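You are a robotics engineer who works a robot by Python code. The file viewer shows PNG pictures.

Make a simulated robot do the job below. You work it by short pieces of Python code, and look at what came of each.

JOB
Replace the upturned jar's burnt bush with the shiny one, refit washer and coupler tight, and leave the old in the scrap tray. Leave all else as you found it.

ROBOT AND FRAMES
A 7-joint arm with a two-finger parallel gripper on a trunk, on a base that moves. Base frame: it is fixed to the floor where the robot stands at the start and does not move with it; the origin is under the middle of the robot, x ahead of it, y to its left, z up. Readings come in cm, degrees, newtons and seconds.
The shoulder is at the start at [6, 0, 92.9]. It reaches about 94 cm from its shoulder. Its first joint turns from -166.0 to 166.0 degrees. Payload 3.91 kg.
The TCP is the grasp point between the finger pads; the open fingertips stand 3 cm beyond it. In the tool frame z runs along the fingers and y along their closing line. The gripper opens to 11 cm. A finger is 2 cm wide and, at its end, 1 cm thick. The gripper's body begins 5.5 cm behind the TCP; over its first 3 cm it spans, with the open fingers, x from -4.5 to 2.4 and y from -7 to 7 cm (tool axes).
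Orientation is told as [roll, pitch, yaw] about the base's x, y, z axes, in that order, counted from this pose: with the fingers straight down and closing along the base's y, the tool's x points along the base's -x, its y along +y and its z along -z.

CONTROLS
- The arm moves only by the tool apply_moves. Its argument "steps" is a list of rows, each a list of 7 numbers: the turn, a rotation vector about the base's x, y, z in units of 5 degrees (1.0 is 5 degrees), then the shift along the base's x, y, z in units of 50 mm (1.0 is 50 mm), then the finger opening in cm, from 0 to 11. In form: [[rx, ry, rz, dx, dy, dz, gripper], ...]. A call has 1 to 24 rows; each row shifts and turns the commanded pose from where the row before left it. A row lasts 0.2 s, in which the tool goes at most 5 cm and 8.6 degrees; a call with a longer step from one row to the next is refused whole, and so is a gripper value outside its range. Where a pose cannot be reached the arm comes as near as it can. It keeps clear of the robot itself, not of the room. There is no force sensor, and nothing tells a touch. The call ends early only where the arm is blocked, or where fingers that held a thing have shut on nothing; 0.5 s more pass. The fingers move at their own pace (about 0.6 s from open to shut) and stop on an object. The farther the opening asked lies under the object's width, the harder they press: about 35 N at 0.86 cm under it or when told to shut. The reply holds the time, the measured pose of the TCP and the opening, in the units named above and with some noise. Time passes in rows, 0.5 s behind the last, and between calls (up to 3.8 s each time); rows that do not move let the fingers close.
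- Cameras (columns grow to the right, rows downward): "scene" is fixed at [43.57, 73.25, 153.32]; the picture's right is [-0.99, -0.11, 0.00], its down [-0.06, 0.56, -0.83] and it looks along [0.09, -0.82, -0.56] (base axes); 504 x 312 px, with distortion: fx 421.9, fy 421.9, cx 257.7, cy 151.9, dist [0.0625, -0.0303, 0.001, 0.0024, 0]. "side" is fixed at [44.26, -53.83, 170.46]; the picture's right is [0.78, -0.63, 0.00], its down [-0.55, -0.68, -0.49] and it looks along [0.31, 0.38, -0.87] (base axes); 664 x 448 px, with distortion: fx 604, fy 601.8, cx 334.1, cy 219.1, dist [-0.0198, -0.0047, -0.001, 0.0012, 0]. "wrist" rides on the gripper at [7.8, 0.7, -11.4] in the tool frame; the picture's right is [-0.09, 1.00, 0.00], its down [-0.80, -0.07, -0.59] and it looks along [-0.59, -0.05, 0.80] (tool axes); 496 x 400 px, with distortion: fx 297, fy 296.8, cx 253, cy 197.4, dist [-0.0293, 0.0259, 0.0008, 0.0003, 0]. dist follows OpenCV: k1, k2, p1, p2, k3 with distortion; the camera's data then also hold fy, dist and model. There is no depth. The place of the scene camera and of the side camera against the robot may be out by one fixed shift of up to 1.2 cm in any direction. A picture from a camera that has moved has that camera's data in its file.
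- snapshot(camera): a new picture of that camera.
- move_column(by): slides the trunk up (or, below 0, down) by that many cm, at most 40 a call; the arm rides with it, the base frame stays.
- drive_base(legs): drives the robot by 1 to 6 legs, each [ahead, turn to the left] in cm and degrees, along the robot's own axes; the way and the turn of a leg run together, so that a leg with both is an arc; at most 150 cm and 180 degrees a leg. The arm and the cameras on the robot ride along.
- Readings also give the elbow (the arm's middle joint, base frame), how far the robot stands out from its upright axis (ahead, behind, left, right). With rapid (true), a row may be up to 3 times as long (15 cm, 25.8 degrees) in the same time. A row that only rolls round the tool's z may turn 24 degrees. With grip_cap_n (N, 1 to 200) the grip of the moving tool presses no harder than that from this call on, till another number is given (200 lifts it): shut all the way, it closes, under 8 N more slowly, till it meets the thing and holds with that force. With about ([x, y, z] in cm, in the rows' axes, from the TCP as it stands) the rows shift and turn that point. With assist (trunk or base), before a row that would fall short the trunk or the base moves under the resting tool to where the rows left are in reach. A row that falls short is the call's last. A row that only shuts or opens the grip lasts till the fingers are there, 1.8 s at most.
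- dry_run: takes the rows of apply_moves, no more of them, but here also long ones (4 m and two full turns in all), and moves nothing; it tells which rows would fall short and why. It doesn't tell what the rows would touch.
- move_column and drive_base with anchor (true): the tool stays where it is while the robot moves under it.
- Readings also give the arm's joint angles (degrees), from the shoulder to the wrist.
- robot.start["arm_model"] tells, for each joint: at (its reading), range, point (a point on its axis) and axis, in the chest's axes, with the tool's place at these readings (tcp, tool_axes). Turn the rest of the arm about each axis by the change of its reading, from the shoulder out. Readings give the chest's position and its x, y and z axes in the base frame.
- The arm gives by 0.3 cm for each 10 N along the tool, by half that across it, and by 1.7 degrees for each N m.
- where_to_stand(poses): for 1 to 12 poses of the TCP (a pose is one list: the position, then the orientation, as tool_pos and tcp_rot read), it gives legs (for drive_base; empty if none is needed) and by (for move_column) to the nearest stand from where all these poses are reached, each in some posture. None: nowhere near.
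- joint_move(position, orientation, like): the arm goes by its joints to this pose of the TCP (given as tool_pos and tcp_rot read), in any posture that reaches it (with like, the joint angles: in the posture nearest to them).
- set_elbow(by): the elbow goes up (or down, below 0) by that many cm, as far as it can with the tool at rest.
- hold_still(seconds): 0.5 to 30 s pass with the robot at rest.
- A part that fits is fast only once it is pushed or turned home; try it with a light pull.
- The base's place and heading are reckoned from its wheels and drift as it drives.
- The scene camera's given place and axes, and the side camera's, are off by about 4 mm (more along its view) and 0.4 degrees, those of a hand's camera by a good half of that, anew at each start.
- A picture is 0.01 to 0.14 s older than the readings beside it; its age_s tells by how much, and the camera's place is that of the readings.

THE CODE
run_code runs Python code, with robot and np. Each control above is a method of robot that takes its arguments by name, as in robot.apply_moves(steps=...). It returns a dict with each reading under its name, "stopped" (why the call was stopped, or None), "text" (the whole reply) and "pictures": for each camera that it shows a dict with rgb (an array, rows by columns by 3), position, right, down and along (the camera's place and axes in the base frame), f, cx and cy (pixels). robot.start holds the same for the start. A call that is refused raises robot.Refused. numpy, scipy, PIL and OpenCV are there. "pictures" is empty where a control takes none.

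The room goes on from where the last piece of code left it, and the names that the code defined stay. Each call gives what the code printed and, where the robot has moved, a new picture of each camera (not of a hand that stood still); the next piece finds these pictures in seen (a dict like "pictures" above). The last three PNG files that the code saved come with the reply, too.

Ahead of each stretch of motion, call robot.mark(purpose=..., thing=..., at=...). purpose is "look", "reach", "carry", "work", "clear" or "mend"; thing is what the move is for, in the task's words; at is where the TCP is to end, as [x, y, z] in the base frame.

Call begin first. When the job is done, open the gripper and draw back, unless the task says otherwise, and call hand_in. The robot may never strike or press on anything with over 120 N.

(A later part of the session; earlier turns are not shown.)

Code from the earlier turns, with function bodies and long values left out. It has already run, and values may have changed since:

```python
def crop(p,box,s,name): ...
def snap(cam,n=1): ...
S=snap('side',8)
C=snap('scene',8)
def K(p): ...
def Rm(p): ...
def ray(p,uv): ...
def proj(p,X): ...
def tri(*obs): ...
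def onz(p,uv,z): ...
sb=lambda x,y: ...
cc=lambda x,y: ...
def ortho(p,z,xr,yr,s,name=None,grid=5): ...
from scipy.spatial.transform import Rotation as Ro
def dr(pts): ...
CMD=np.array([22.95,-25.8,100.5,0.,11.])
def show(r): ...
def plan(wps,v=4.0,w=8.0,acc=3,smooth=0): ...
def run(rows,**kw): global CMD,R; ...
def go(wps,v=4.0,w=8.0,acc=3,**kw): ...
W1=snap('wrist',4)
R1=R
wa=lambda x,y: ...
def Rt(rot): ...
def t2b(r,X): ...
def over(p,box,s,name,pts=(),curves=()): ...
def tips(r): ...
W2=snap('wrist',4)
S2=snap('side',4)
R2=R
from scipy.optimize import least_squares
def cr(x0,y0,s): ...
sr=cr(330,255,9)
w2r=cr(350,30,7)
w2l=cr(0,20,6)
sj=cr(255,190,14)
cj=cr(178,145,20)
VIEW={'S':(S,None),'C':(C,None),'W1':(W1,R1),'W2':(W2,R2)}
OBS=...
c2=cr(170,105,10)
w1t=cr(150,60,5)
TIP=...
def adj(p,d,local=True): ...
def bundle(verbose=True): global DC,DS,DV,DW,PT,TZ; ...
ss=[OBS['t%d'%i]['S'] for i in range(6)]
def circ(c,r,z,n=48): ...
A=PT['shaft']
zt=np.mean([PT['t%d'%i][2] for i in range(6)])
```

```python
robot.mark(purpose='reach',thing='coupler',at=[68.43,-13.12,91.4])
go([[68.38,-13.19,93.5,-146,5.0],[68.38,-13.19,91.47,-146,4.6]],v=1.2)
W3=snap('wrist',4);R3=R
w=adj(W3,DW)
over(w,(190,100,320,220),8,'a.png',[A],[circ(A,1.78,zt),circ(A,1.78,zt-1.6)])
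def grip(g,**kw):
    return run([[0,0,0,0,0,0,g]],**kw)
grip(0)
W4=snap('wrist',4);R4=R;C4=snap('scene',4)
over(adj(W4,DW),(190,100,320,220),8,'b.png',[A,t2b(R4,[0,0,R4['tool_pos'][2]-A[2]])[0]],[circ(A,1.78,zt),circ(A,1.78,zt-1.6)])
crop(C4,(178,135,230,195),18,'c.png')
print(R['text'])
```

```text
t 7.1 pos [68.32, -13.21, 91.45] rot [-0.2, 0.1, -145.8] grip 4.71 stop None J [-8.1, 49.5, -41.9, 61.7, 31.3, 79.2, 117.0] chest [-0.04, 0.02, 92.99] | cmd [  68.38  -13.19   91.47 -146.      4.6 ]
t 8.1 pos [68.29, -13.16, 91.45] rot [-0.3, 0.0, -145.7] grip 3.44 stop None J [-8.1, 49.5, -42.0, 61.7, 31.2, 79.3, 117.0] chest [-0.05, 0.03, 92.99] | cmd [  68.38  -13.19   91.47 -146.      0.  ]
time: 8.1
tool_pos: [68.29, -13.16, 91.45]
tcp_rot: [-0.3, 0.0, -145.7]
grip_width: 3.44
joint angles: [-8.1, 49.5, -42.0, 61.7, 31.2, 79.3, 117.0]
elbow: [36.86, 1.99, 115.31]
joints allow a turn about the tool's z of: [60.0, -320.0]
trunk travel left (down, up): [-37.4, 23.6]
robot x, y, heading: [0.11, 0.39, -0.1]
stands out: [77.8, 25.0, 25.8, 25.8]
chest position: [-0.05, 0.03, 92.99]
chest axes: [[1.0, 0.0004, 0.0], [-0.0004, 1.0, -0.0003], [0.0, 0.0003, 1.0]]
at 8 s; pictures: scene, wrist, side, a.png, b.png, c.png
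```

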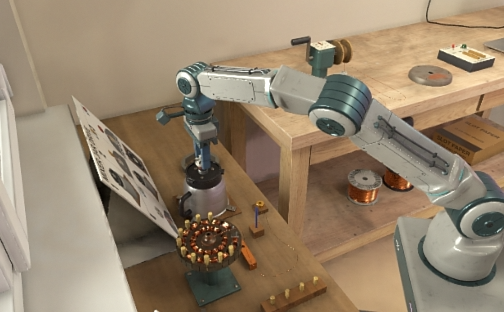

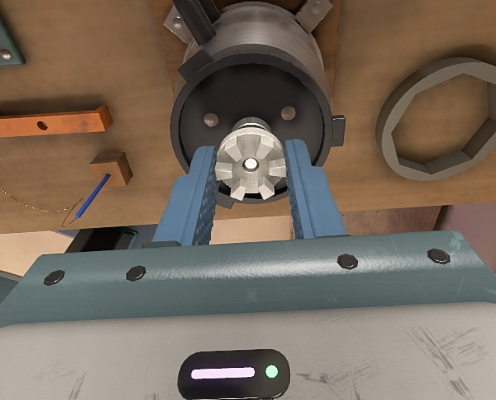

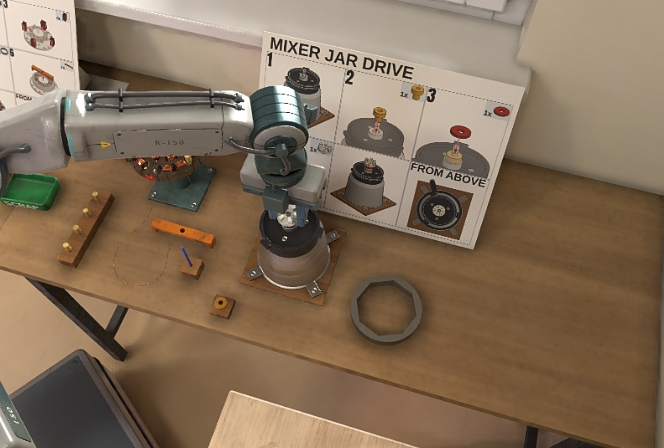

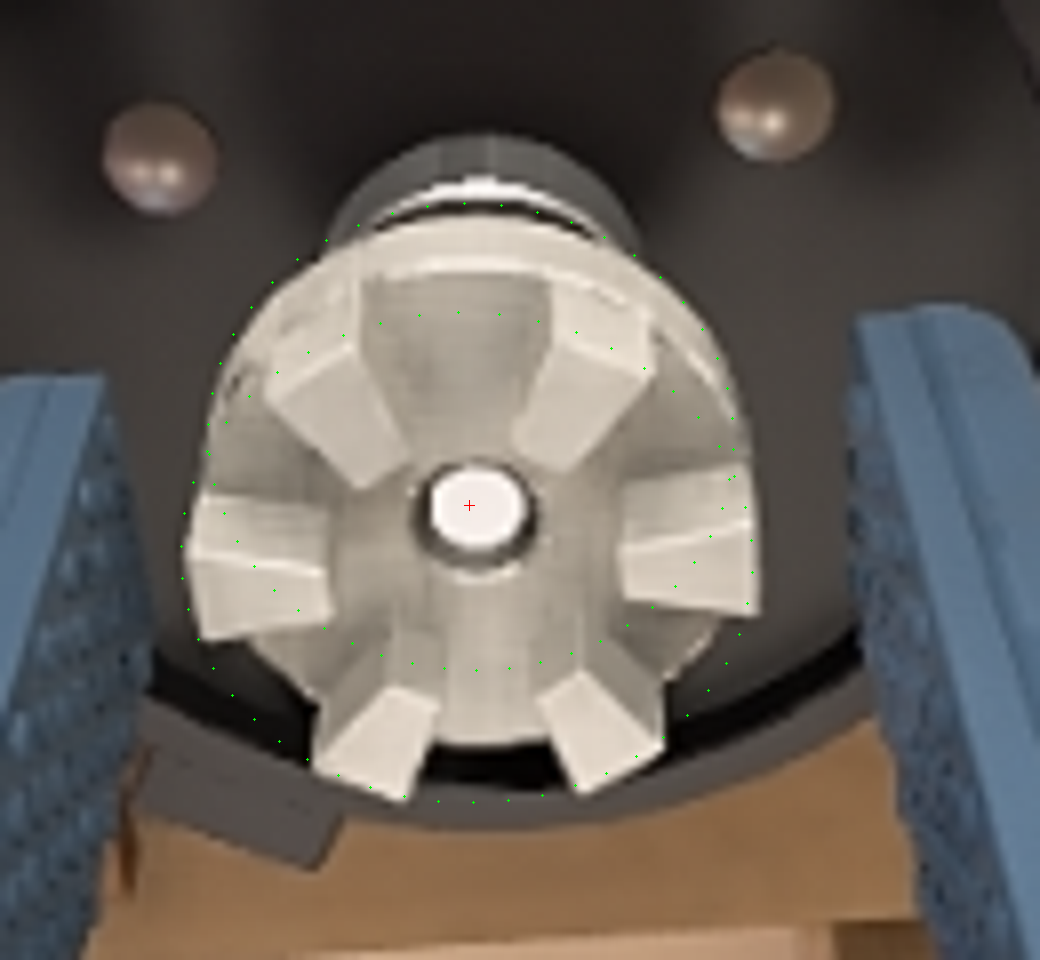

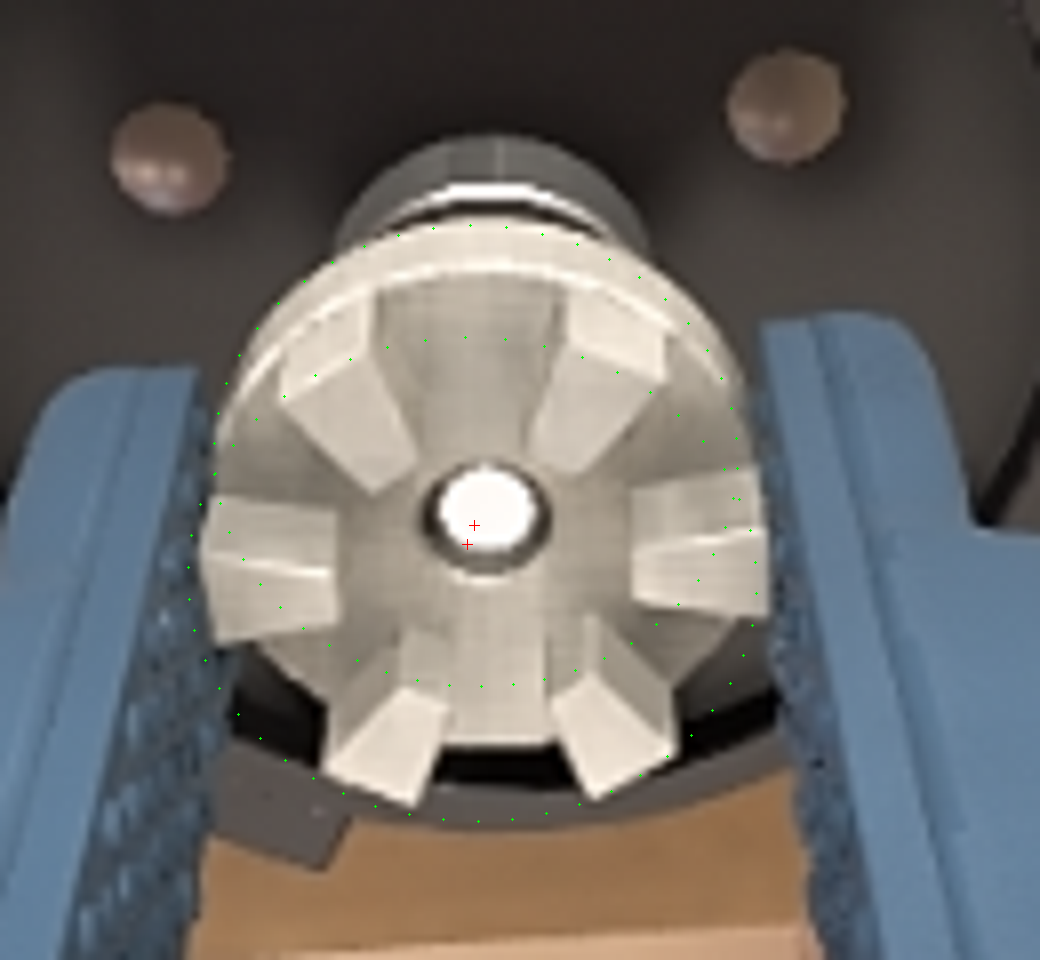

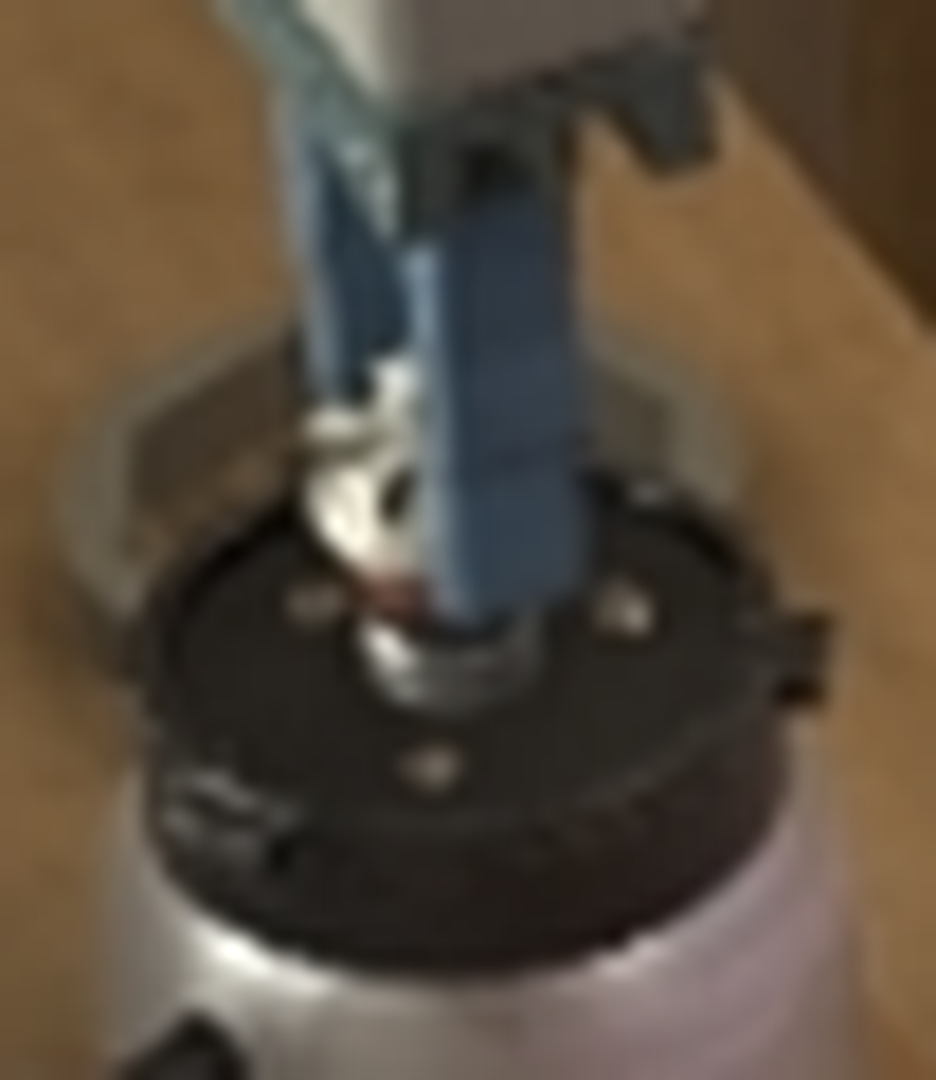

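```python
robot.mark(purpose='work',thing='coupler',at=[68.4,-13.15,91.5])
go([[68.38,-13.19,91.47,-116,0]],w=8,acc=2)
W5=snap('wrist',4);R5=R
crop(W5,(190,100,320,220),8,'a.png')
```

```text
t 9.4 pos [68.33, -13.2, 91.46] rot [-0.4, 0.2, -116.3] grip 3.44 stop None J [-5.4, 48.0, -35.8, 61.6, 26.6, 78.1, 89.9] chest [-0.05, 0.04, 92.99] | cmd [  68.38  -13.19   91.47 -116.      0.  ]
at 9 s; pictures: scene, wrist, side, a.png
```

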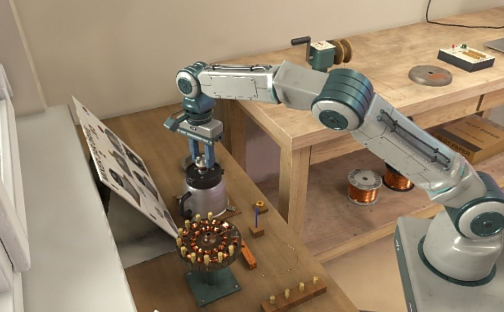

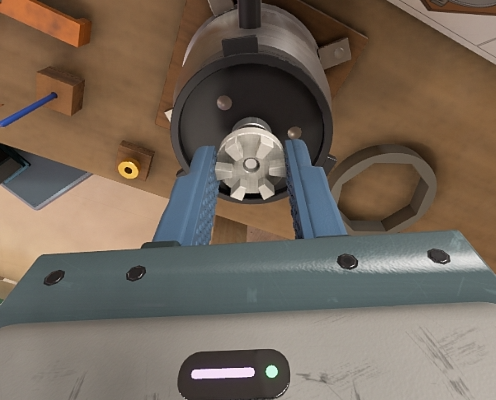

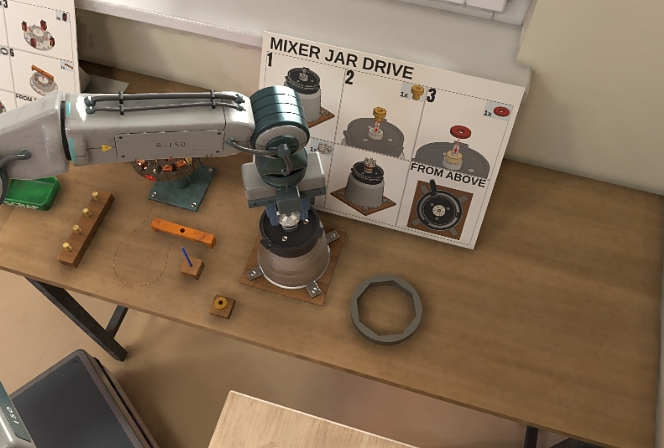

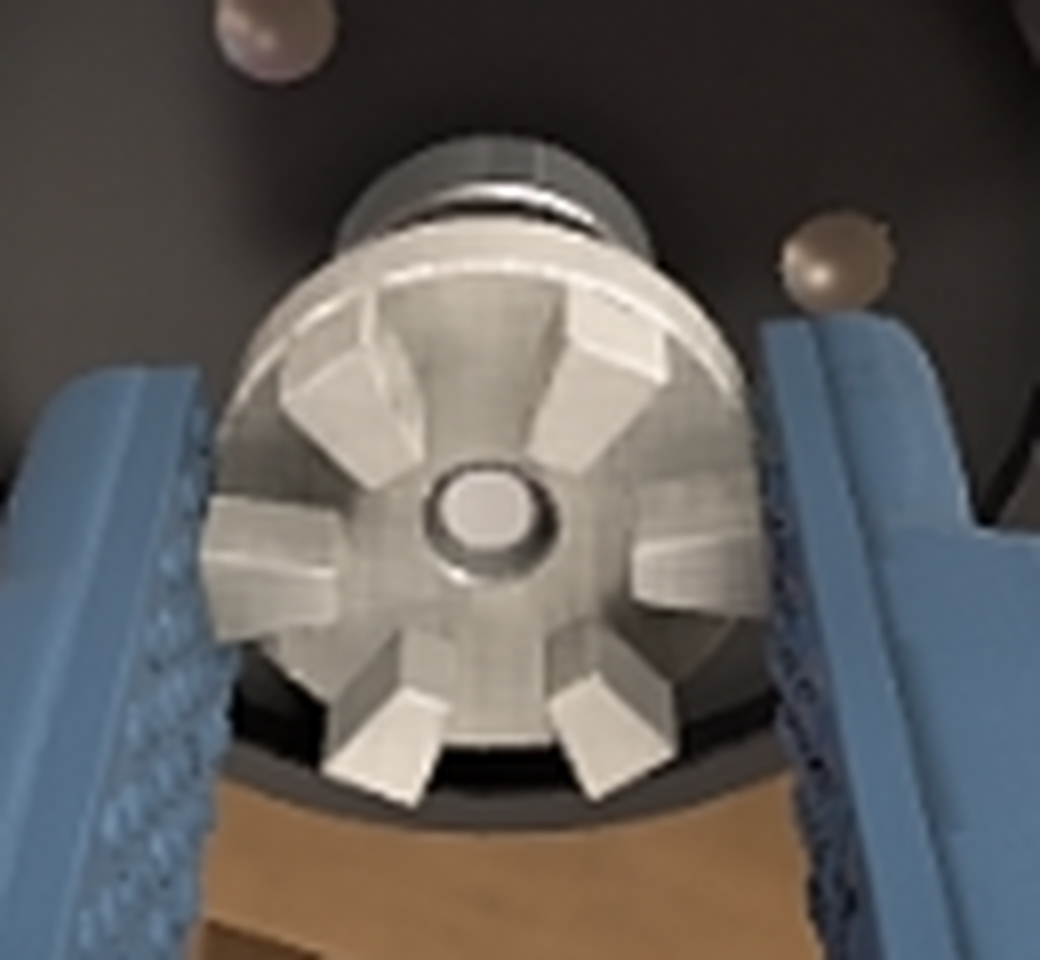

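```python
go([[68.39,-13.18,91.6,34,0]],w=8.4,acc=2)
W6=snap('wrist',4);R6=R
crop(W6,(190,100,320,220),8,'a.png')
crop(snap('scene',4),(178,135,230,195),18,'c.png')
print(R['text'])
```

```text
t 13.6 pos [68.51, -12.92, 91.44] rot [-0.2, -0.1, 34.4] grip 3.44 stop None J [8.6, 43.8, -6.3, 62.0, 4.4, 74.2, -48.7] chest [-0.02, 0.05, 92.99] | cmd [ 68.39 -13.18  91.6   34.     0.  ]
time: 13.6
tool_pos: [68.51, -12.92, 91.44]
tcp_rot: [-0.2, -0.1, 34.4]
grip_width: 3.44
joint angles: [8.6, 43.8, -6.3, 62.0, 4.4, 74.2, -48.7]
elbow: [34.92, -4.49, 117.63]
joints allow a turn about the tool's z of: [240.0, -140.0]
trunk travel left (down, up): [-37.4, 23.6]
robot x, y, heading: [0.11, 0.39, -0.1]
stands out: [73.6, 25.0, 25.8, 25.8]
chest position: [-0.02, 0.05, 92.99]
chest axes: [[1.0, 0.0002, -0.0003], [-0.0002, 1.0, -0.0005], [0.0003, 0.0005, 1.0]]
at 14 s; pictures: scene, wrist, side, a.png, c.png
```

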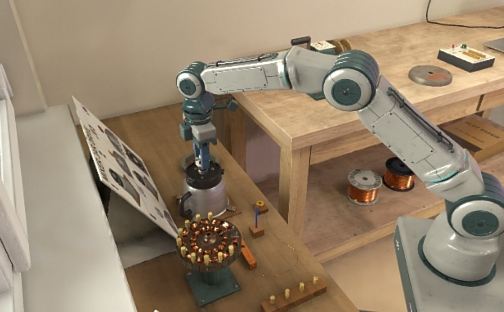

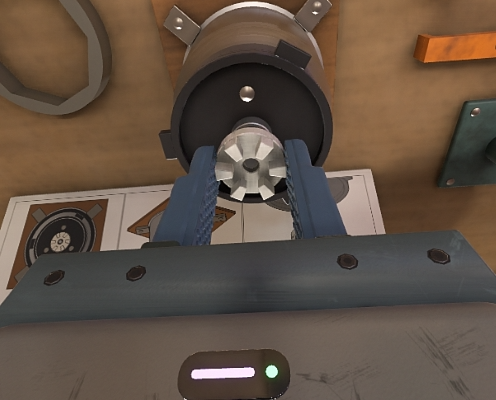

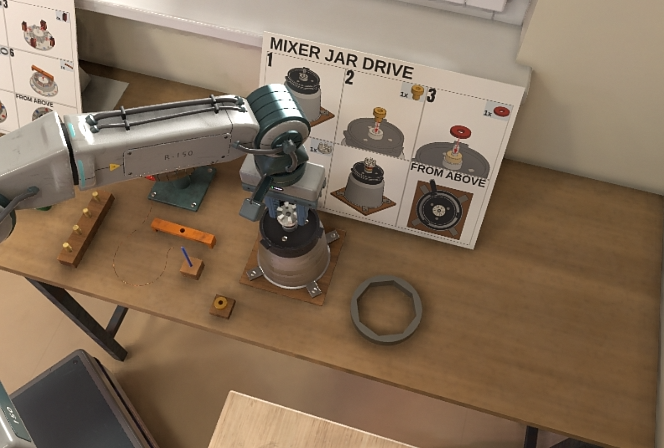

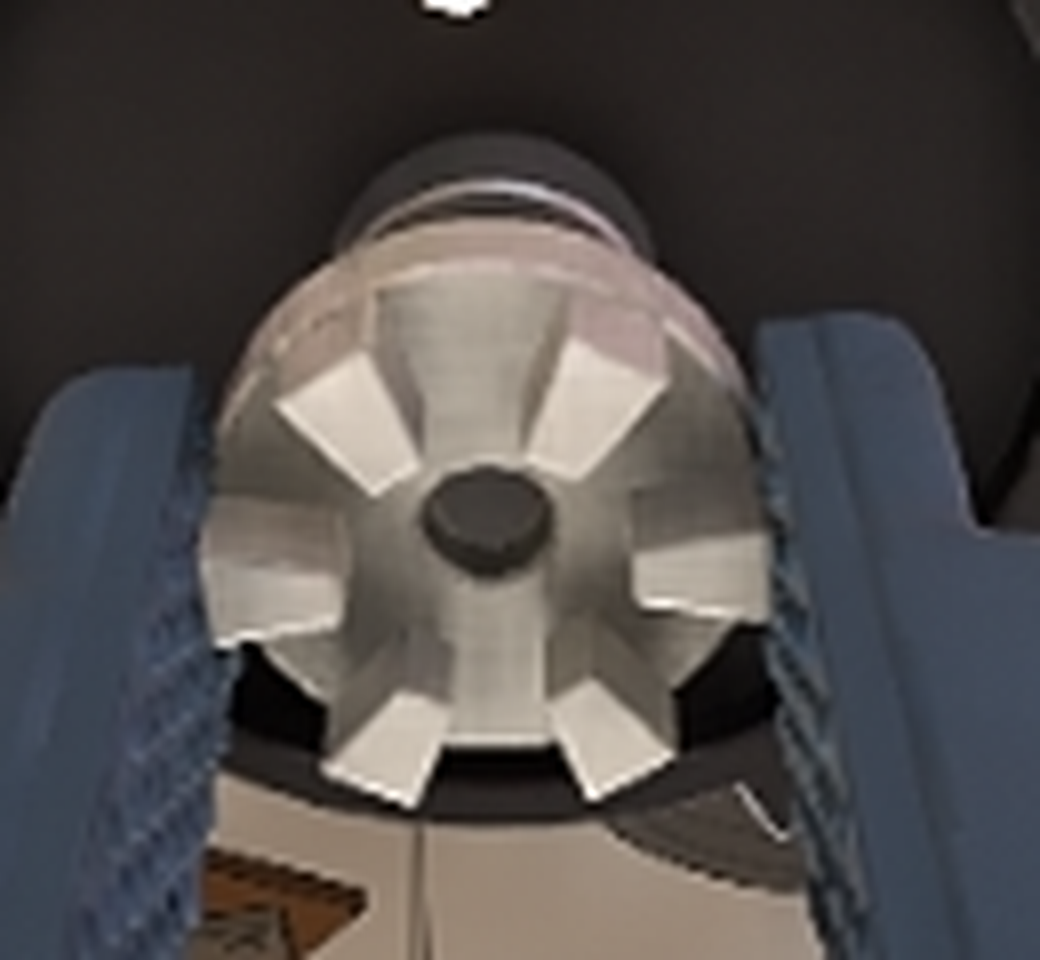

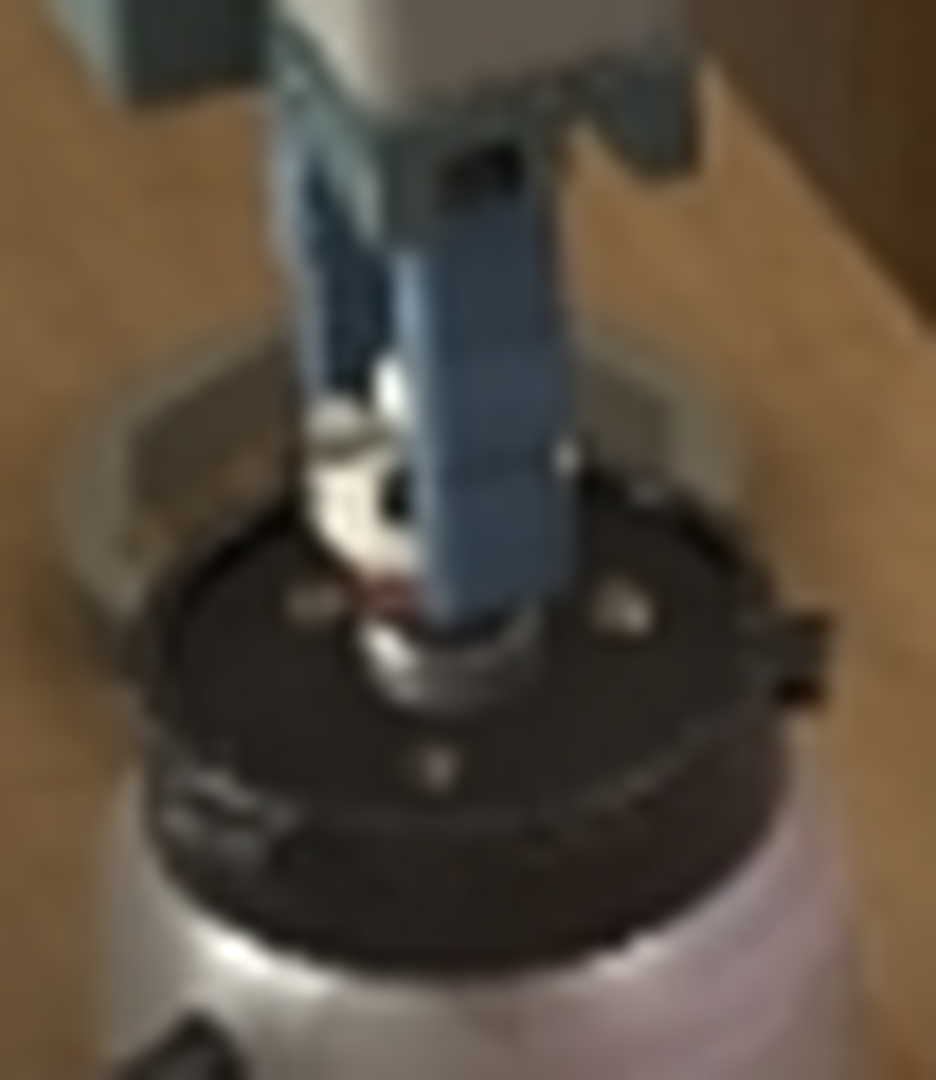

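```python
AX=np.array([68.41,-13.08])
def arc(y0,y1,z0,z1,e=0.15,g=0,n=None):
    n=n or max(2,int(abs(y1-y0)/20))
    return [[AX[0]+e*np.cos(np.radians(y)),AX[1]+e*np.sin(np.radians(y)),z,y,g] for y,z in zip(np.linspace(y0,y1,n+1)[1:],np.linspace(z0,z1,n+1)[1:])]
rows=plan(arc(34,160,91.6,91.8),w=8.4,acc=2)
print(robot.dry_run(steps=rows)['text'])
run(rows)
W7=snap('wrist',4);R7=R
crop(W7,(190,100,320,220),8,'a.png')
crop(snap('scene',4),(178,135,230,195),18,'c.png')
print(R['text'])
```

```text
every row is in reach
t 17.1 pos [68.26, -13.09, 91.59] rot [-0.1, 0.0, 160.2] grip 3.44 stop None J [21.5, 44.4, 18.6, 62.4, -13.2, 75.0, -164.7] chest [-0.02, -0.04, 92.94] | cmd [ 68.27 -13.03  91.8  160.     0.  ]
time: 17.1
tool_pos: [68.26, -13.09, 91.59]
tcp_rot: [-0.1, 0.0, 160.2]
grip_width: 3.44
joint angles: [21.5, 44.4, 18.6, 62.4, -13.2, 75.0, -164.7]
elbow: [33.81, -9.63, 117.49]
joints allow a turn about the tool's z of: [360.0, -10.0]
trunk travel left (down, up): [-37.4, 23.6]
robot x, y, heading: [0.11, 0.39, -0.1]
stands out: [78.0, 25.0, 25.8, 25.8]
chest position: [-0.02, -0.04, 92.94]
chest axes: [[1.0, 0.0002, -0.0008], [-0.0002, 1.0, 0.0001], [0.0008, -0.0001, 1.0]]
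at 17 s; pictures: scene, wrist, side, a.png, c.png
```

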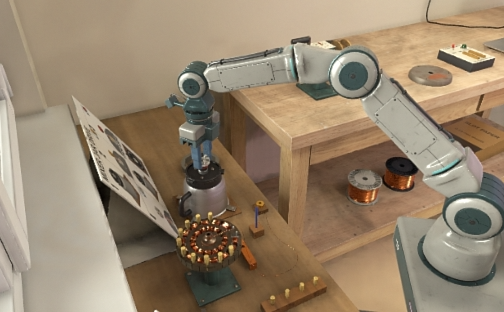

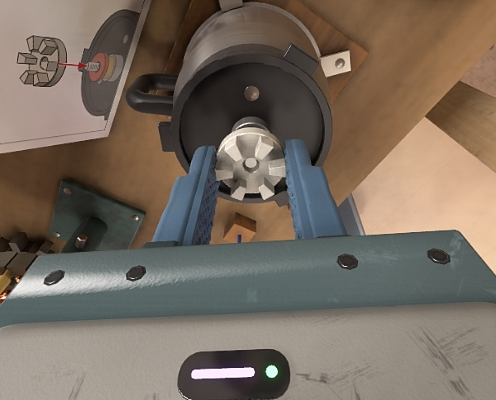

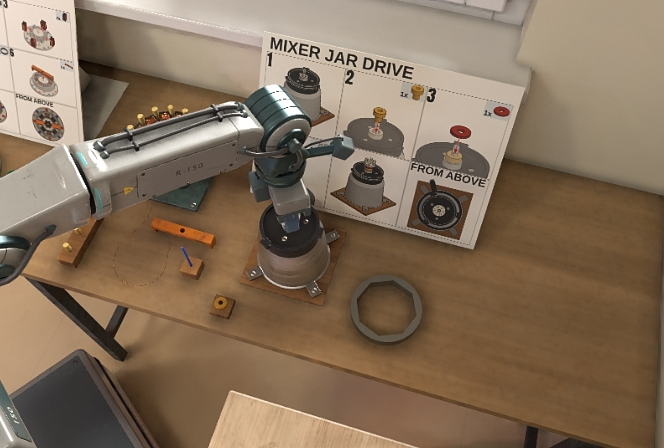

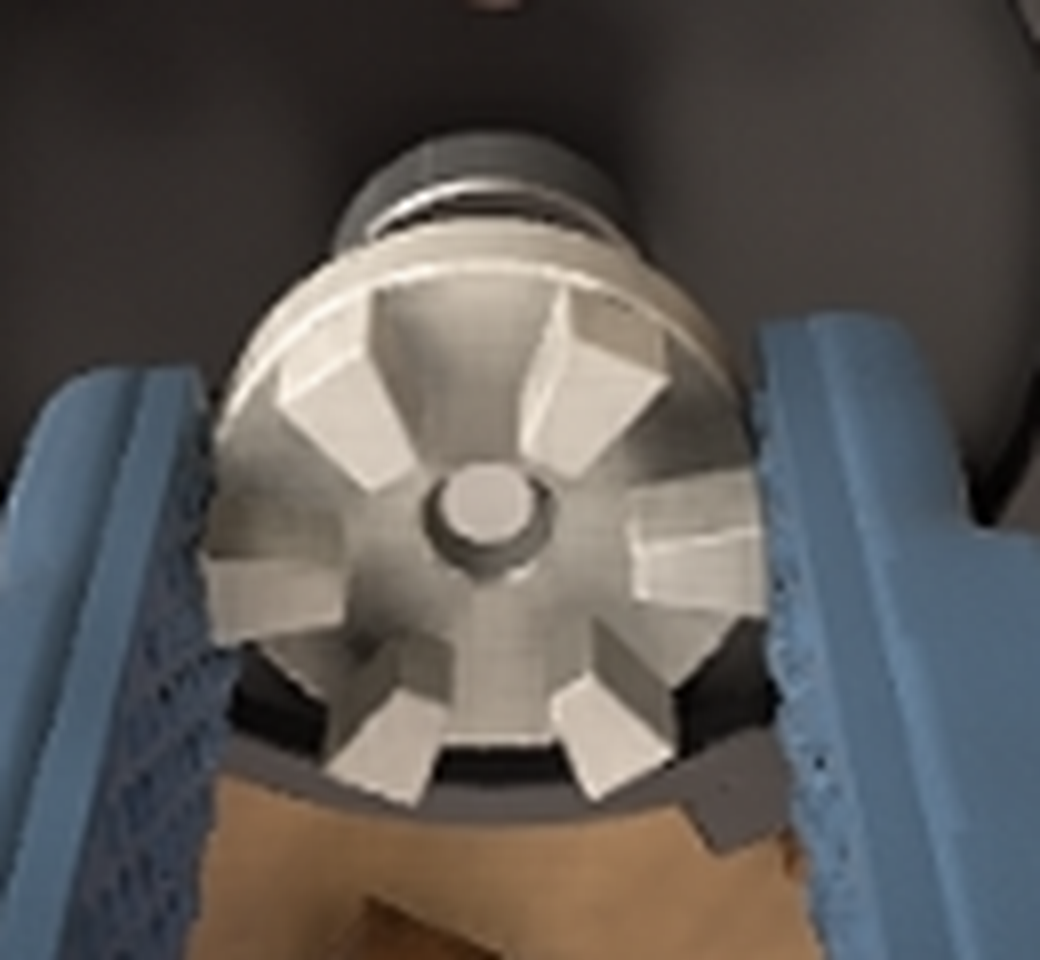

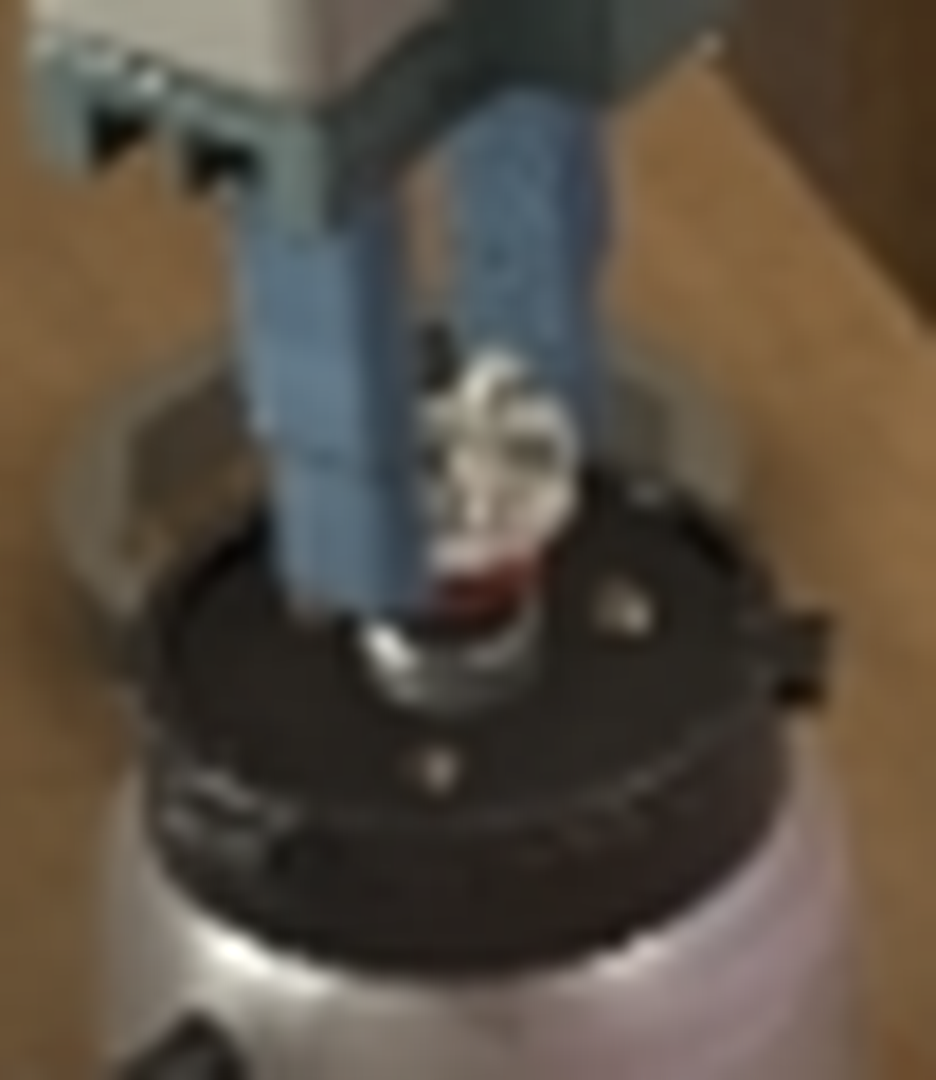

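```python
def roll(deg,g,w=23,acc=2):
    n=int(np.ceil(abs(deg)/w)); d=np.convolve(np.full(n,deg/n),np.ones(acc)/acc)
    return [[0,0,float(a/5),0,0,0,g] for a in d]
robot.mark(purpose='work',thing='coupler',at=[68.41,-13.08,91.55])
d=(np.array([68.42,-13.08,91.57])-CMD[:3])/5
rows=[[0,0,0,0,0,d[2],4.8],[0,0,0,d[0],d[1],0,4.8]]+roll(-360,4.8)
t=robot.dry_run(steps=rows)['text'];print(t)
if t.startswith('every'):
    run(rows)
    W8=snap('wrist',4);R8=R
    crop(W8,(190,100,320,220),8,'a.png')
```

```text
every row is in reach
t 21.2 pos [68.54, -13.11, 91.57] rot [-0.2, 0.0, 159.7] grip 4.77 stop None J [-12.4, 53.1, -53.2, 61.7, 40.4, 82.1, 167.3] chest [-0.05, -0.0, 93.0] | cmd [  68.42  -13.08   91.57 -200.      4.8 ]
at 21 s; pictures: scene, wrist, side, a.png
```

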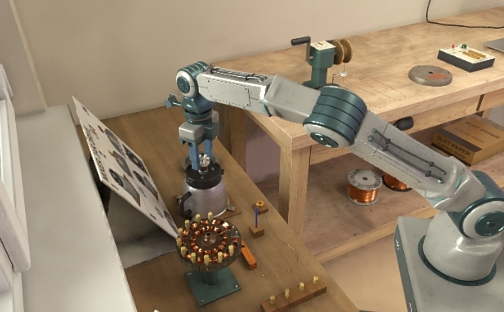

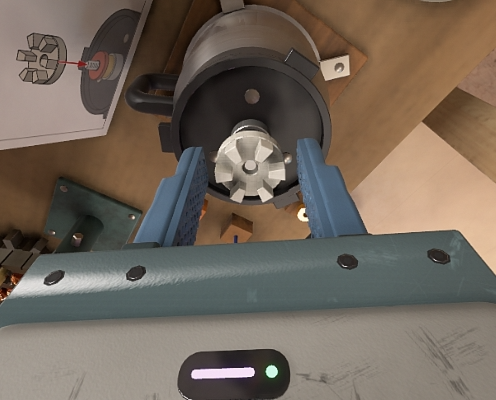

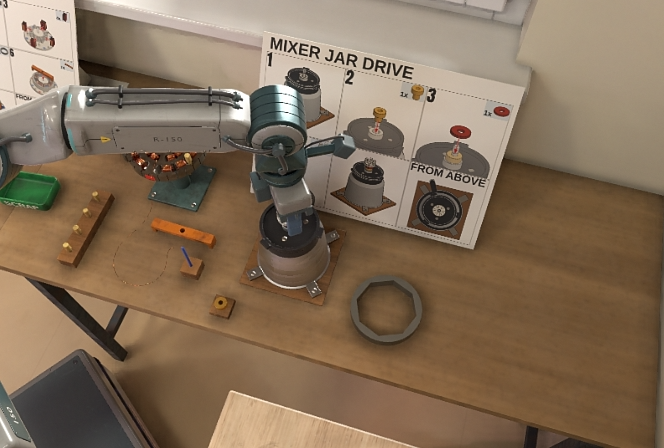

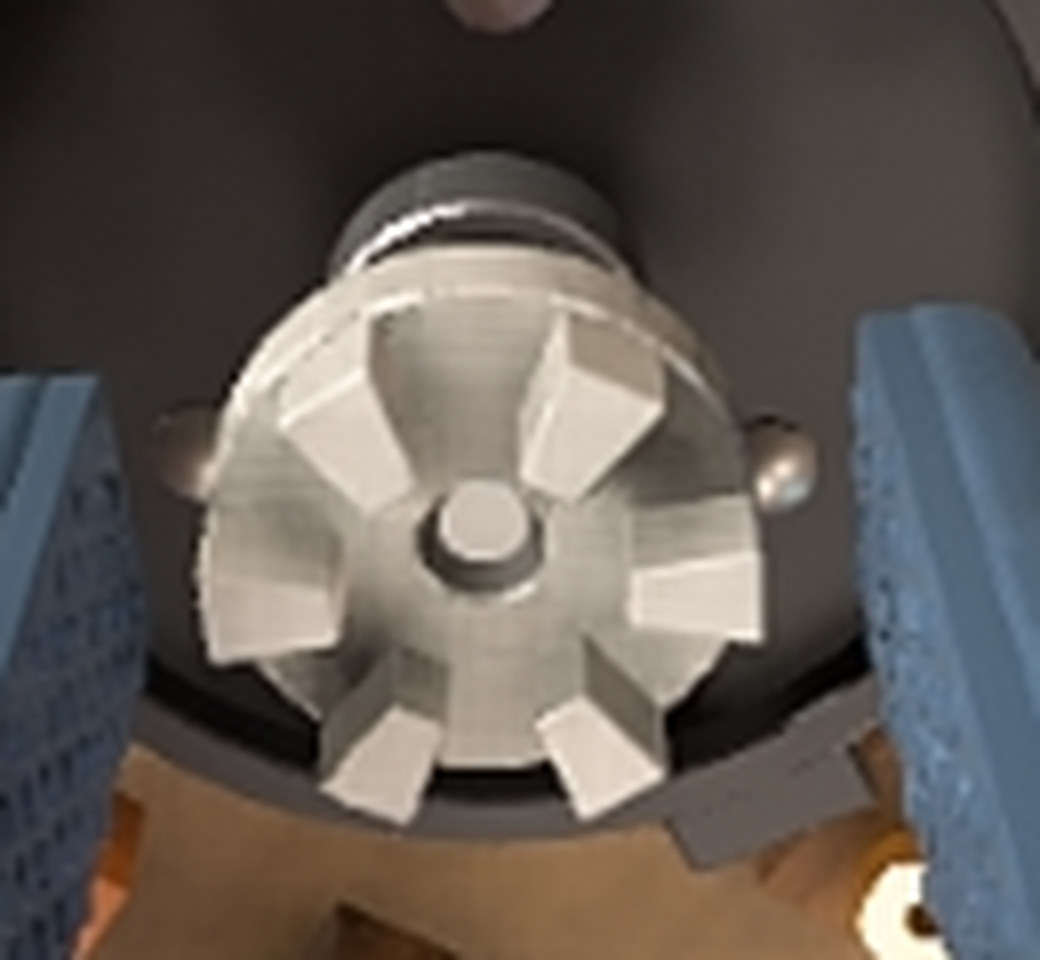

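```python
grip(0)
W9=snap('wrist',4);R9=R
go([[68.42,-13.08,91.85,-175,0],[68.42,-13.08,91.92,-80,0]],w=8.4,acc=2)
W10=snap('wrist',4);R10=R
crop(W9,(190,100,320,220),8,'a.png');crop(W10,(190,100,320,220),8,'b.png')
```

```text
t 21.9 pos [68.53, -13.11, 91.55] rot [0.0, 0.0, 159.9] grip 3.47 stop None J [-12.4, 53.1, -53.1, 61.7, 40.3, 82.1, 167.1] chest [-0.06, -0.01, 93.0] | cmd [  68.42  -13.08   91.57 -200.      0.  ]
t 25.5 pos [68.28, -12.91, 91.6] rot [-0.2, -0.1, -79.6] grip 3.47 stop None J [-2.6, 46.3, -28.7, 62.0, 20.9, 76.5, 56.4] chest [-0.02, -0.01, 93.0] | cmd [ 68.42 -13.08  91.92 -80.     0.  ]
at 25 s; pictures: scene, wrist, side, a.png, b.png
```

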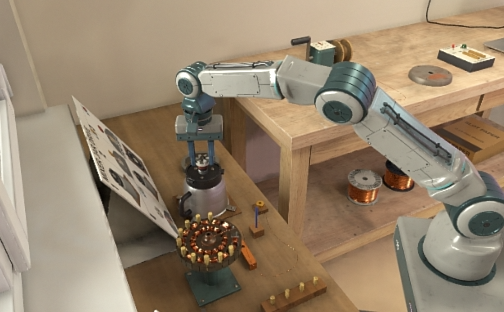

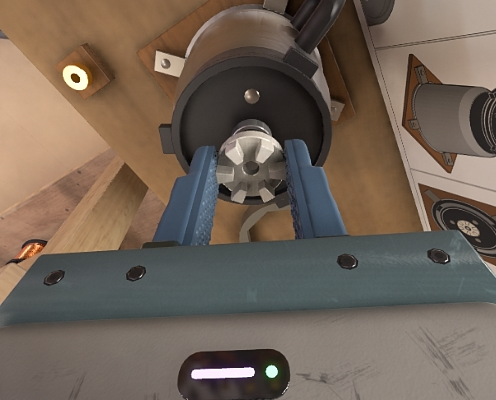

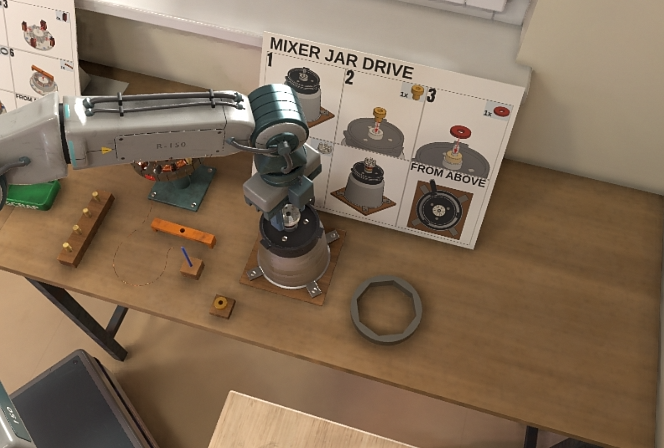

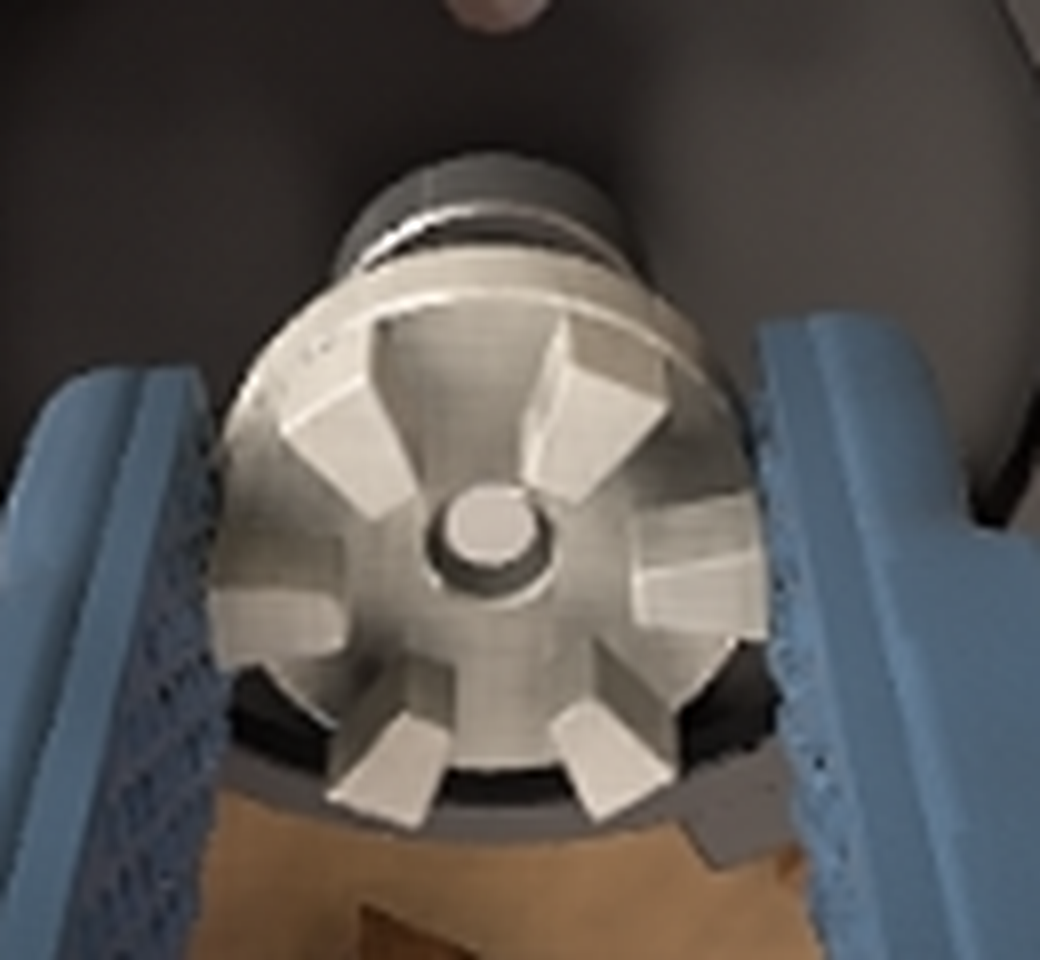

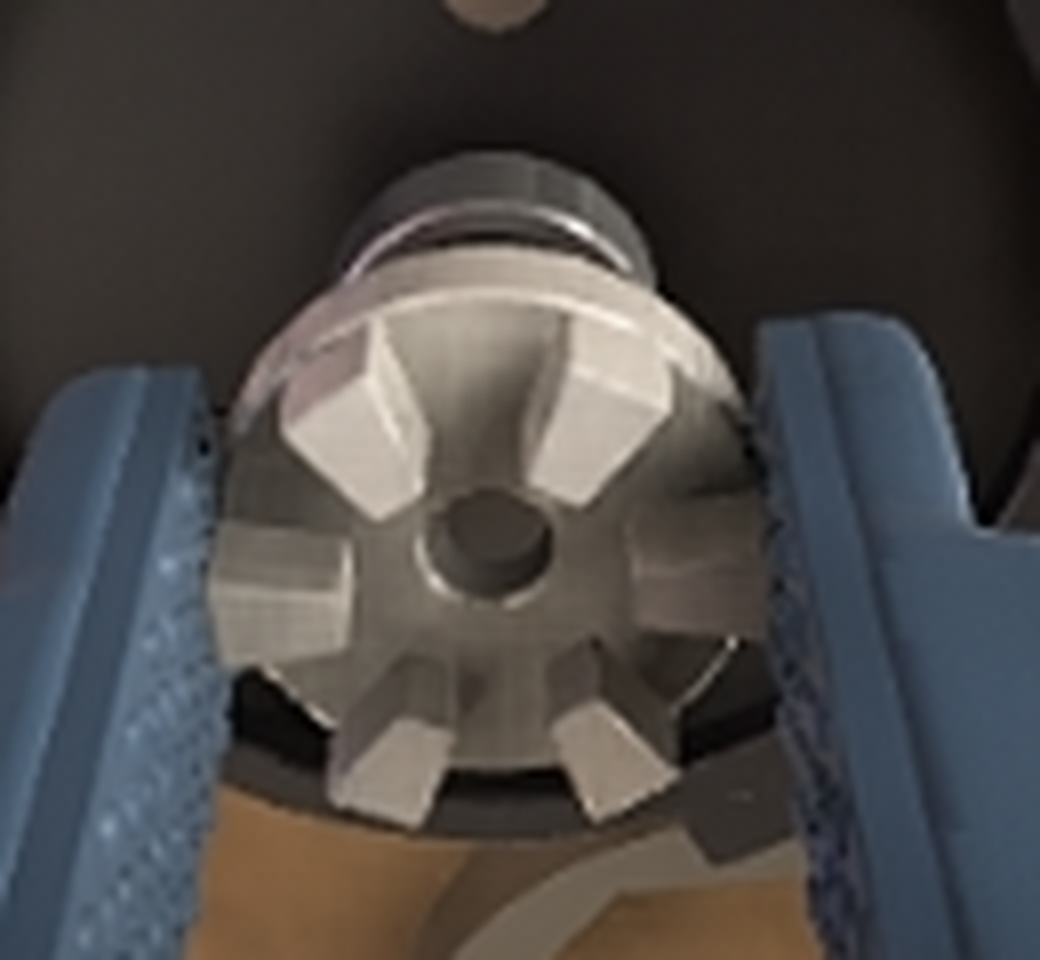

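```python
go([[68.41,-13.07,92.0,40,0]],w=8.4,acc=2)
W11=snap('wrist',4);R11=R
crop(W11,(190,100,320,220),8,'a.png')
```

```text
t 29.0 pos [68.41, -13.04, 91.62] rot [0.0, 0.3, 40.0] grip 3.47 stop None J [9.3, 43.7, -4.9, 61.7, 3.3, 74.8, -53.7] chest [-0.03, -0.07, 92.85] | cmd [ 68.41 -13.07  92.    40.     0.  ]
at 29 s; pictures: scene, wrist, side, a.png
```

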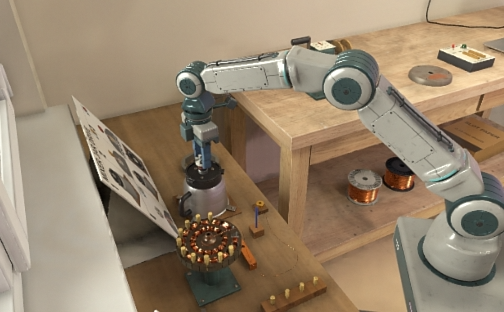

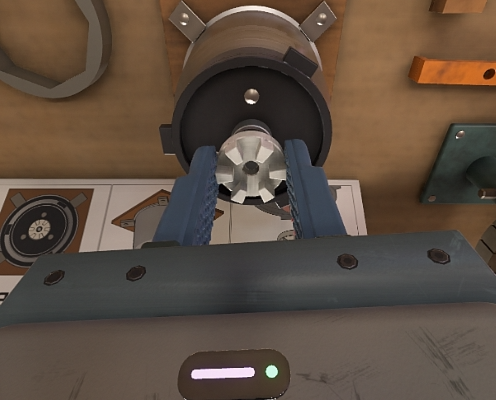

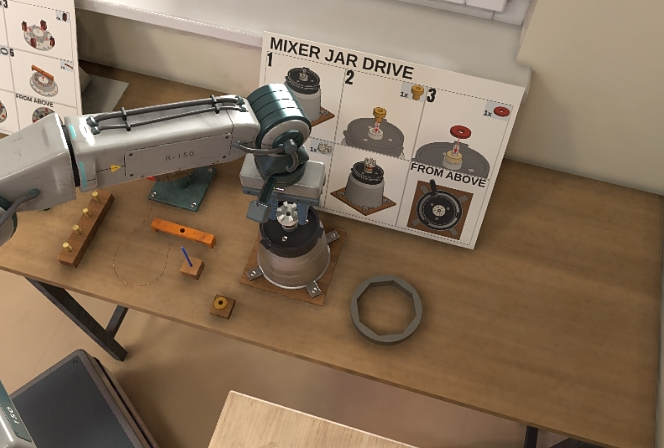

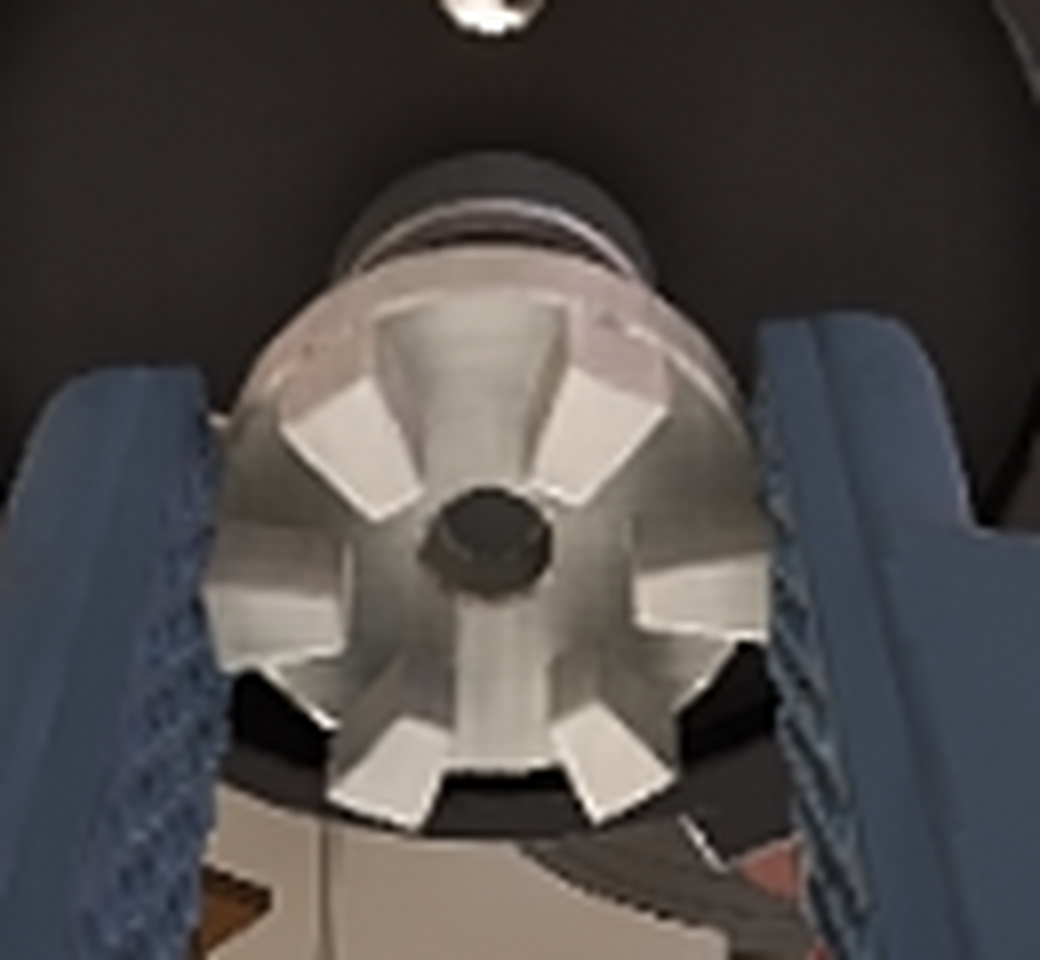

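```python
go([[68.41,-13.07,92.03,160,0]],w=8.4,acc=2)
W12=snap('wrist',4);R12=R
crop(W12,(190,100,320,220),8,'a.png')
crop(snap('scene',4),(178,135,230,195),18,'c.png')
```

```text
t 32.5 pos [68.51, -13.14, 91.68] rot [0.0, -0.2, 160.2] grip 3.47 stop None J [21.0, 44.9, 18.2, 61.2, -13.1, 75.9, -164.8] chest [-0.03, -0.07, 92.9] | cmd [ 68.41 -13.07  92.03 160.     0.  ]
at 32 s; pictures: scene, wrist, side, a.png, c.png
```

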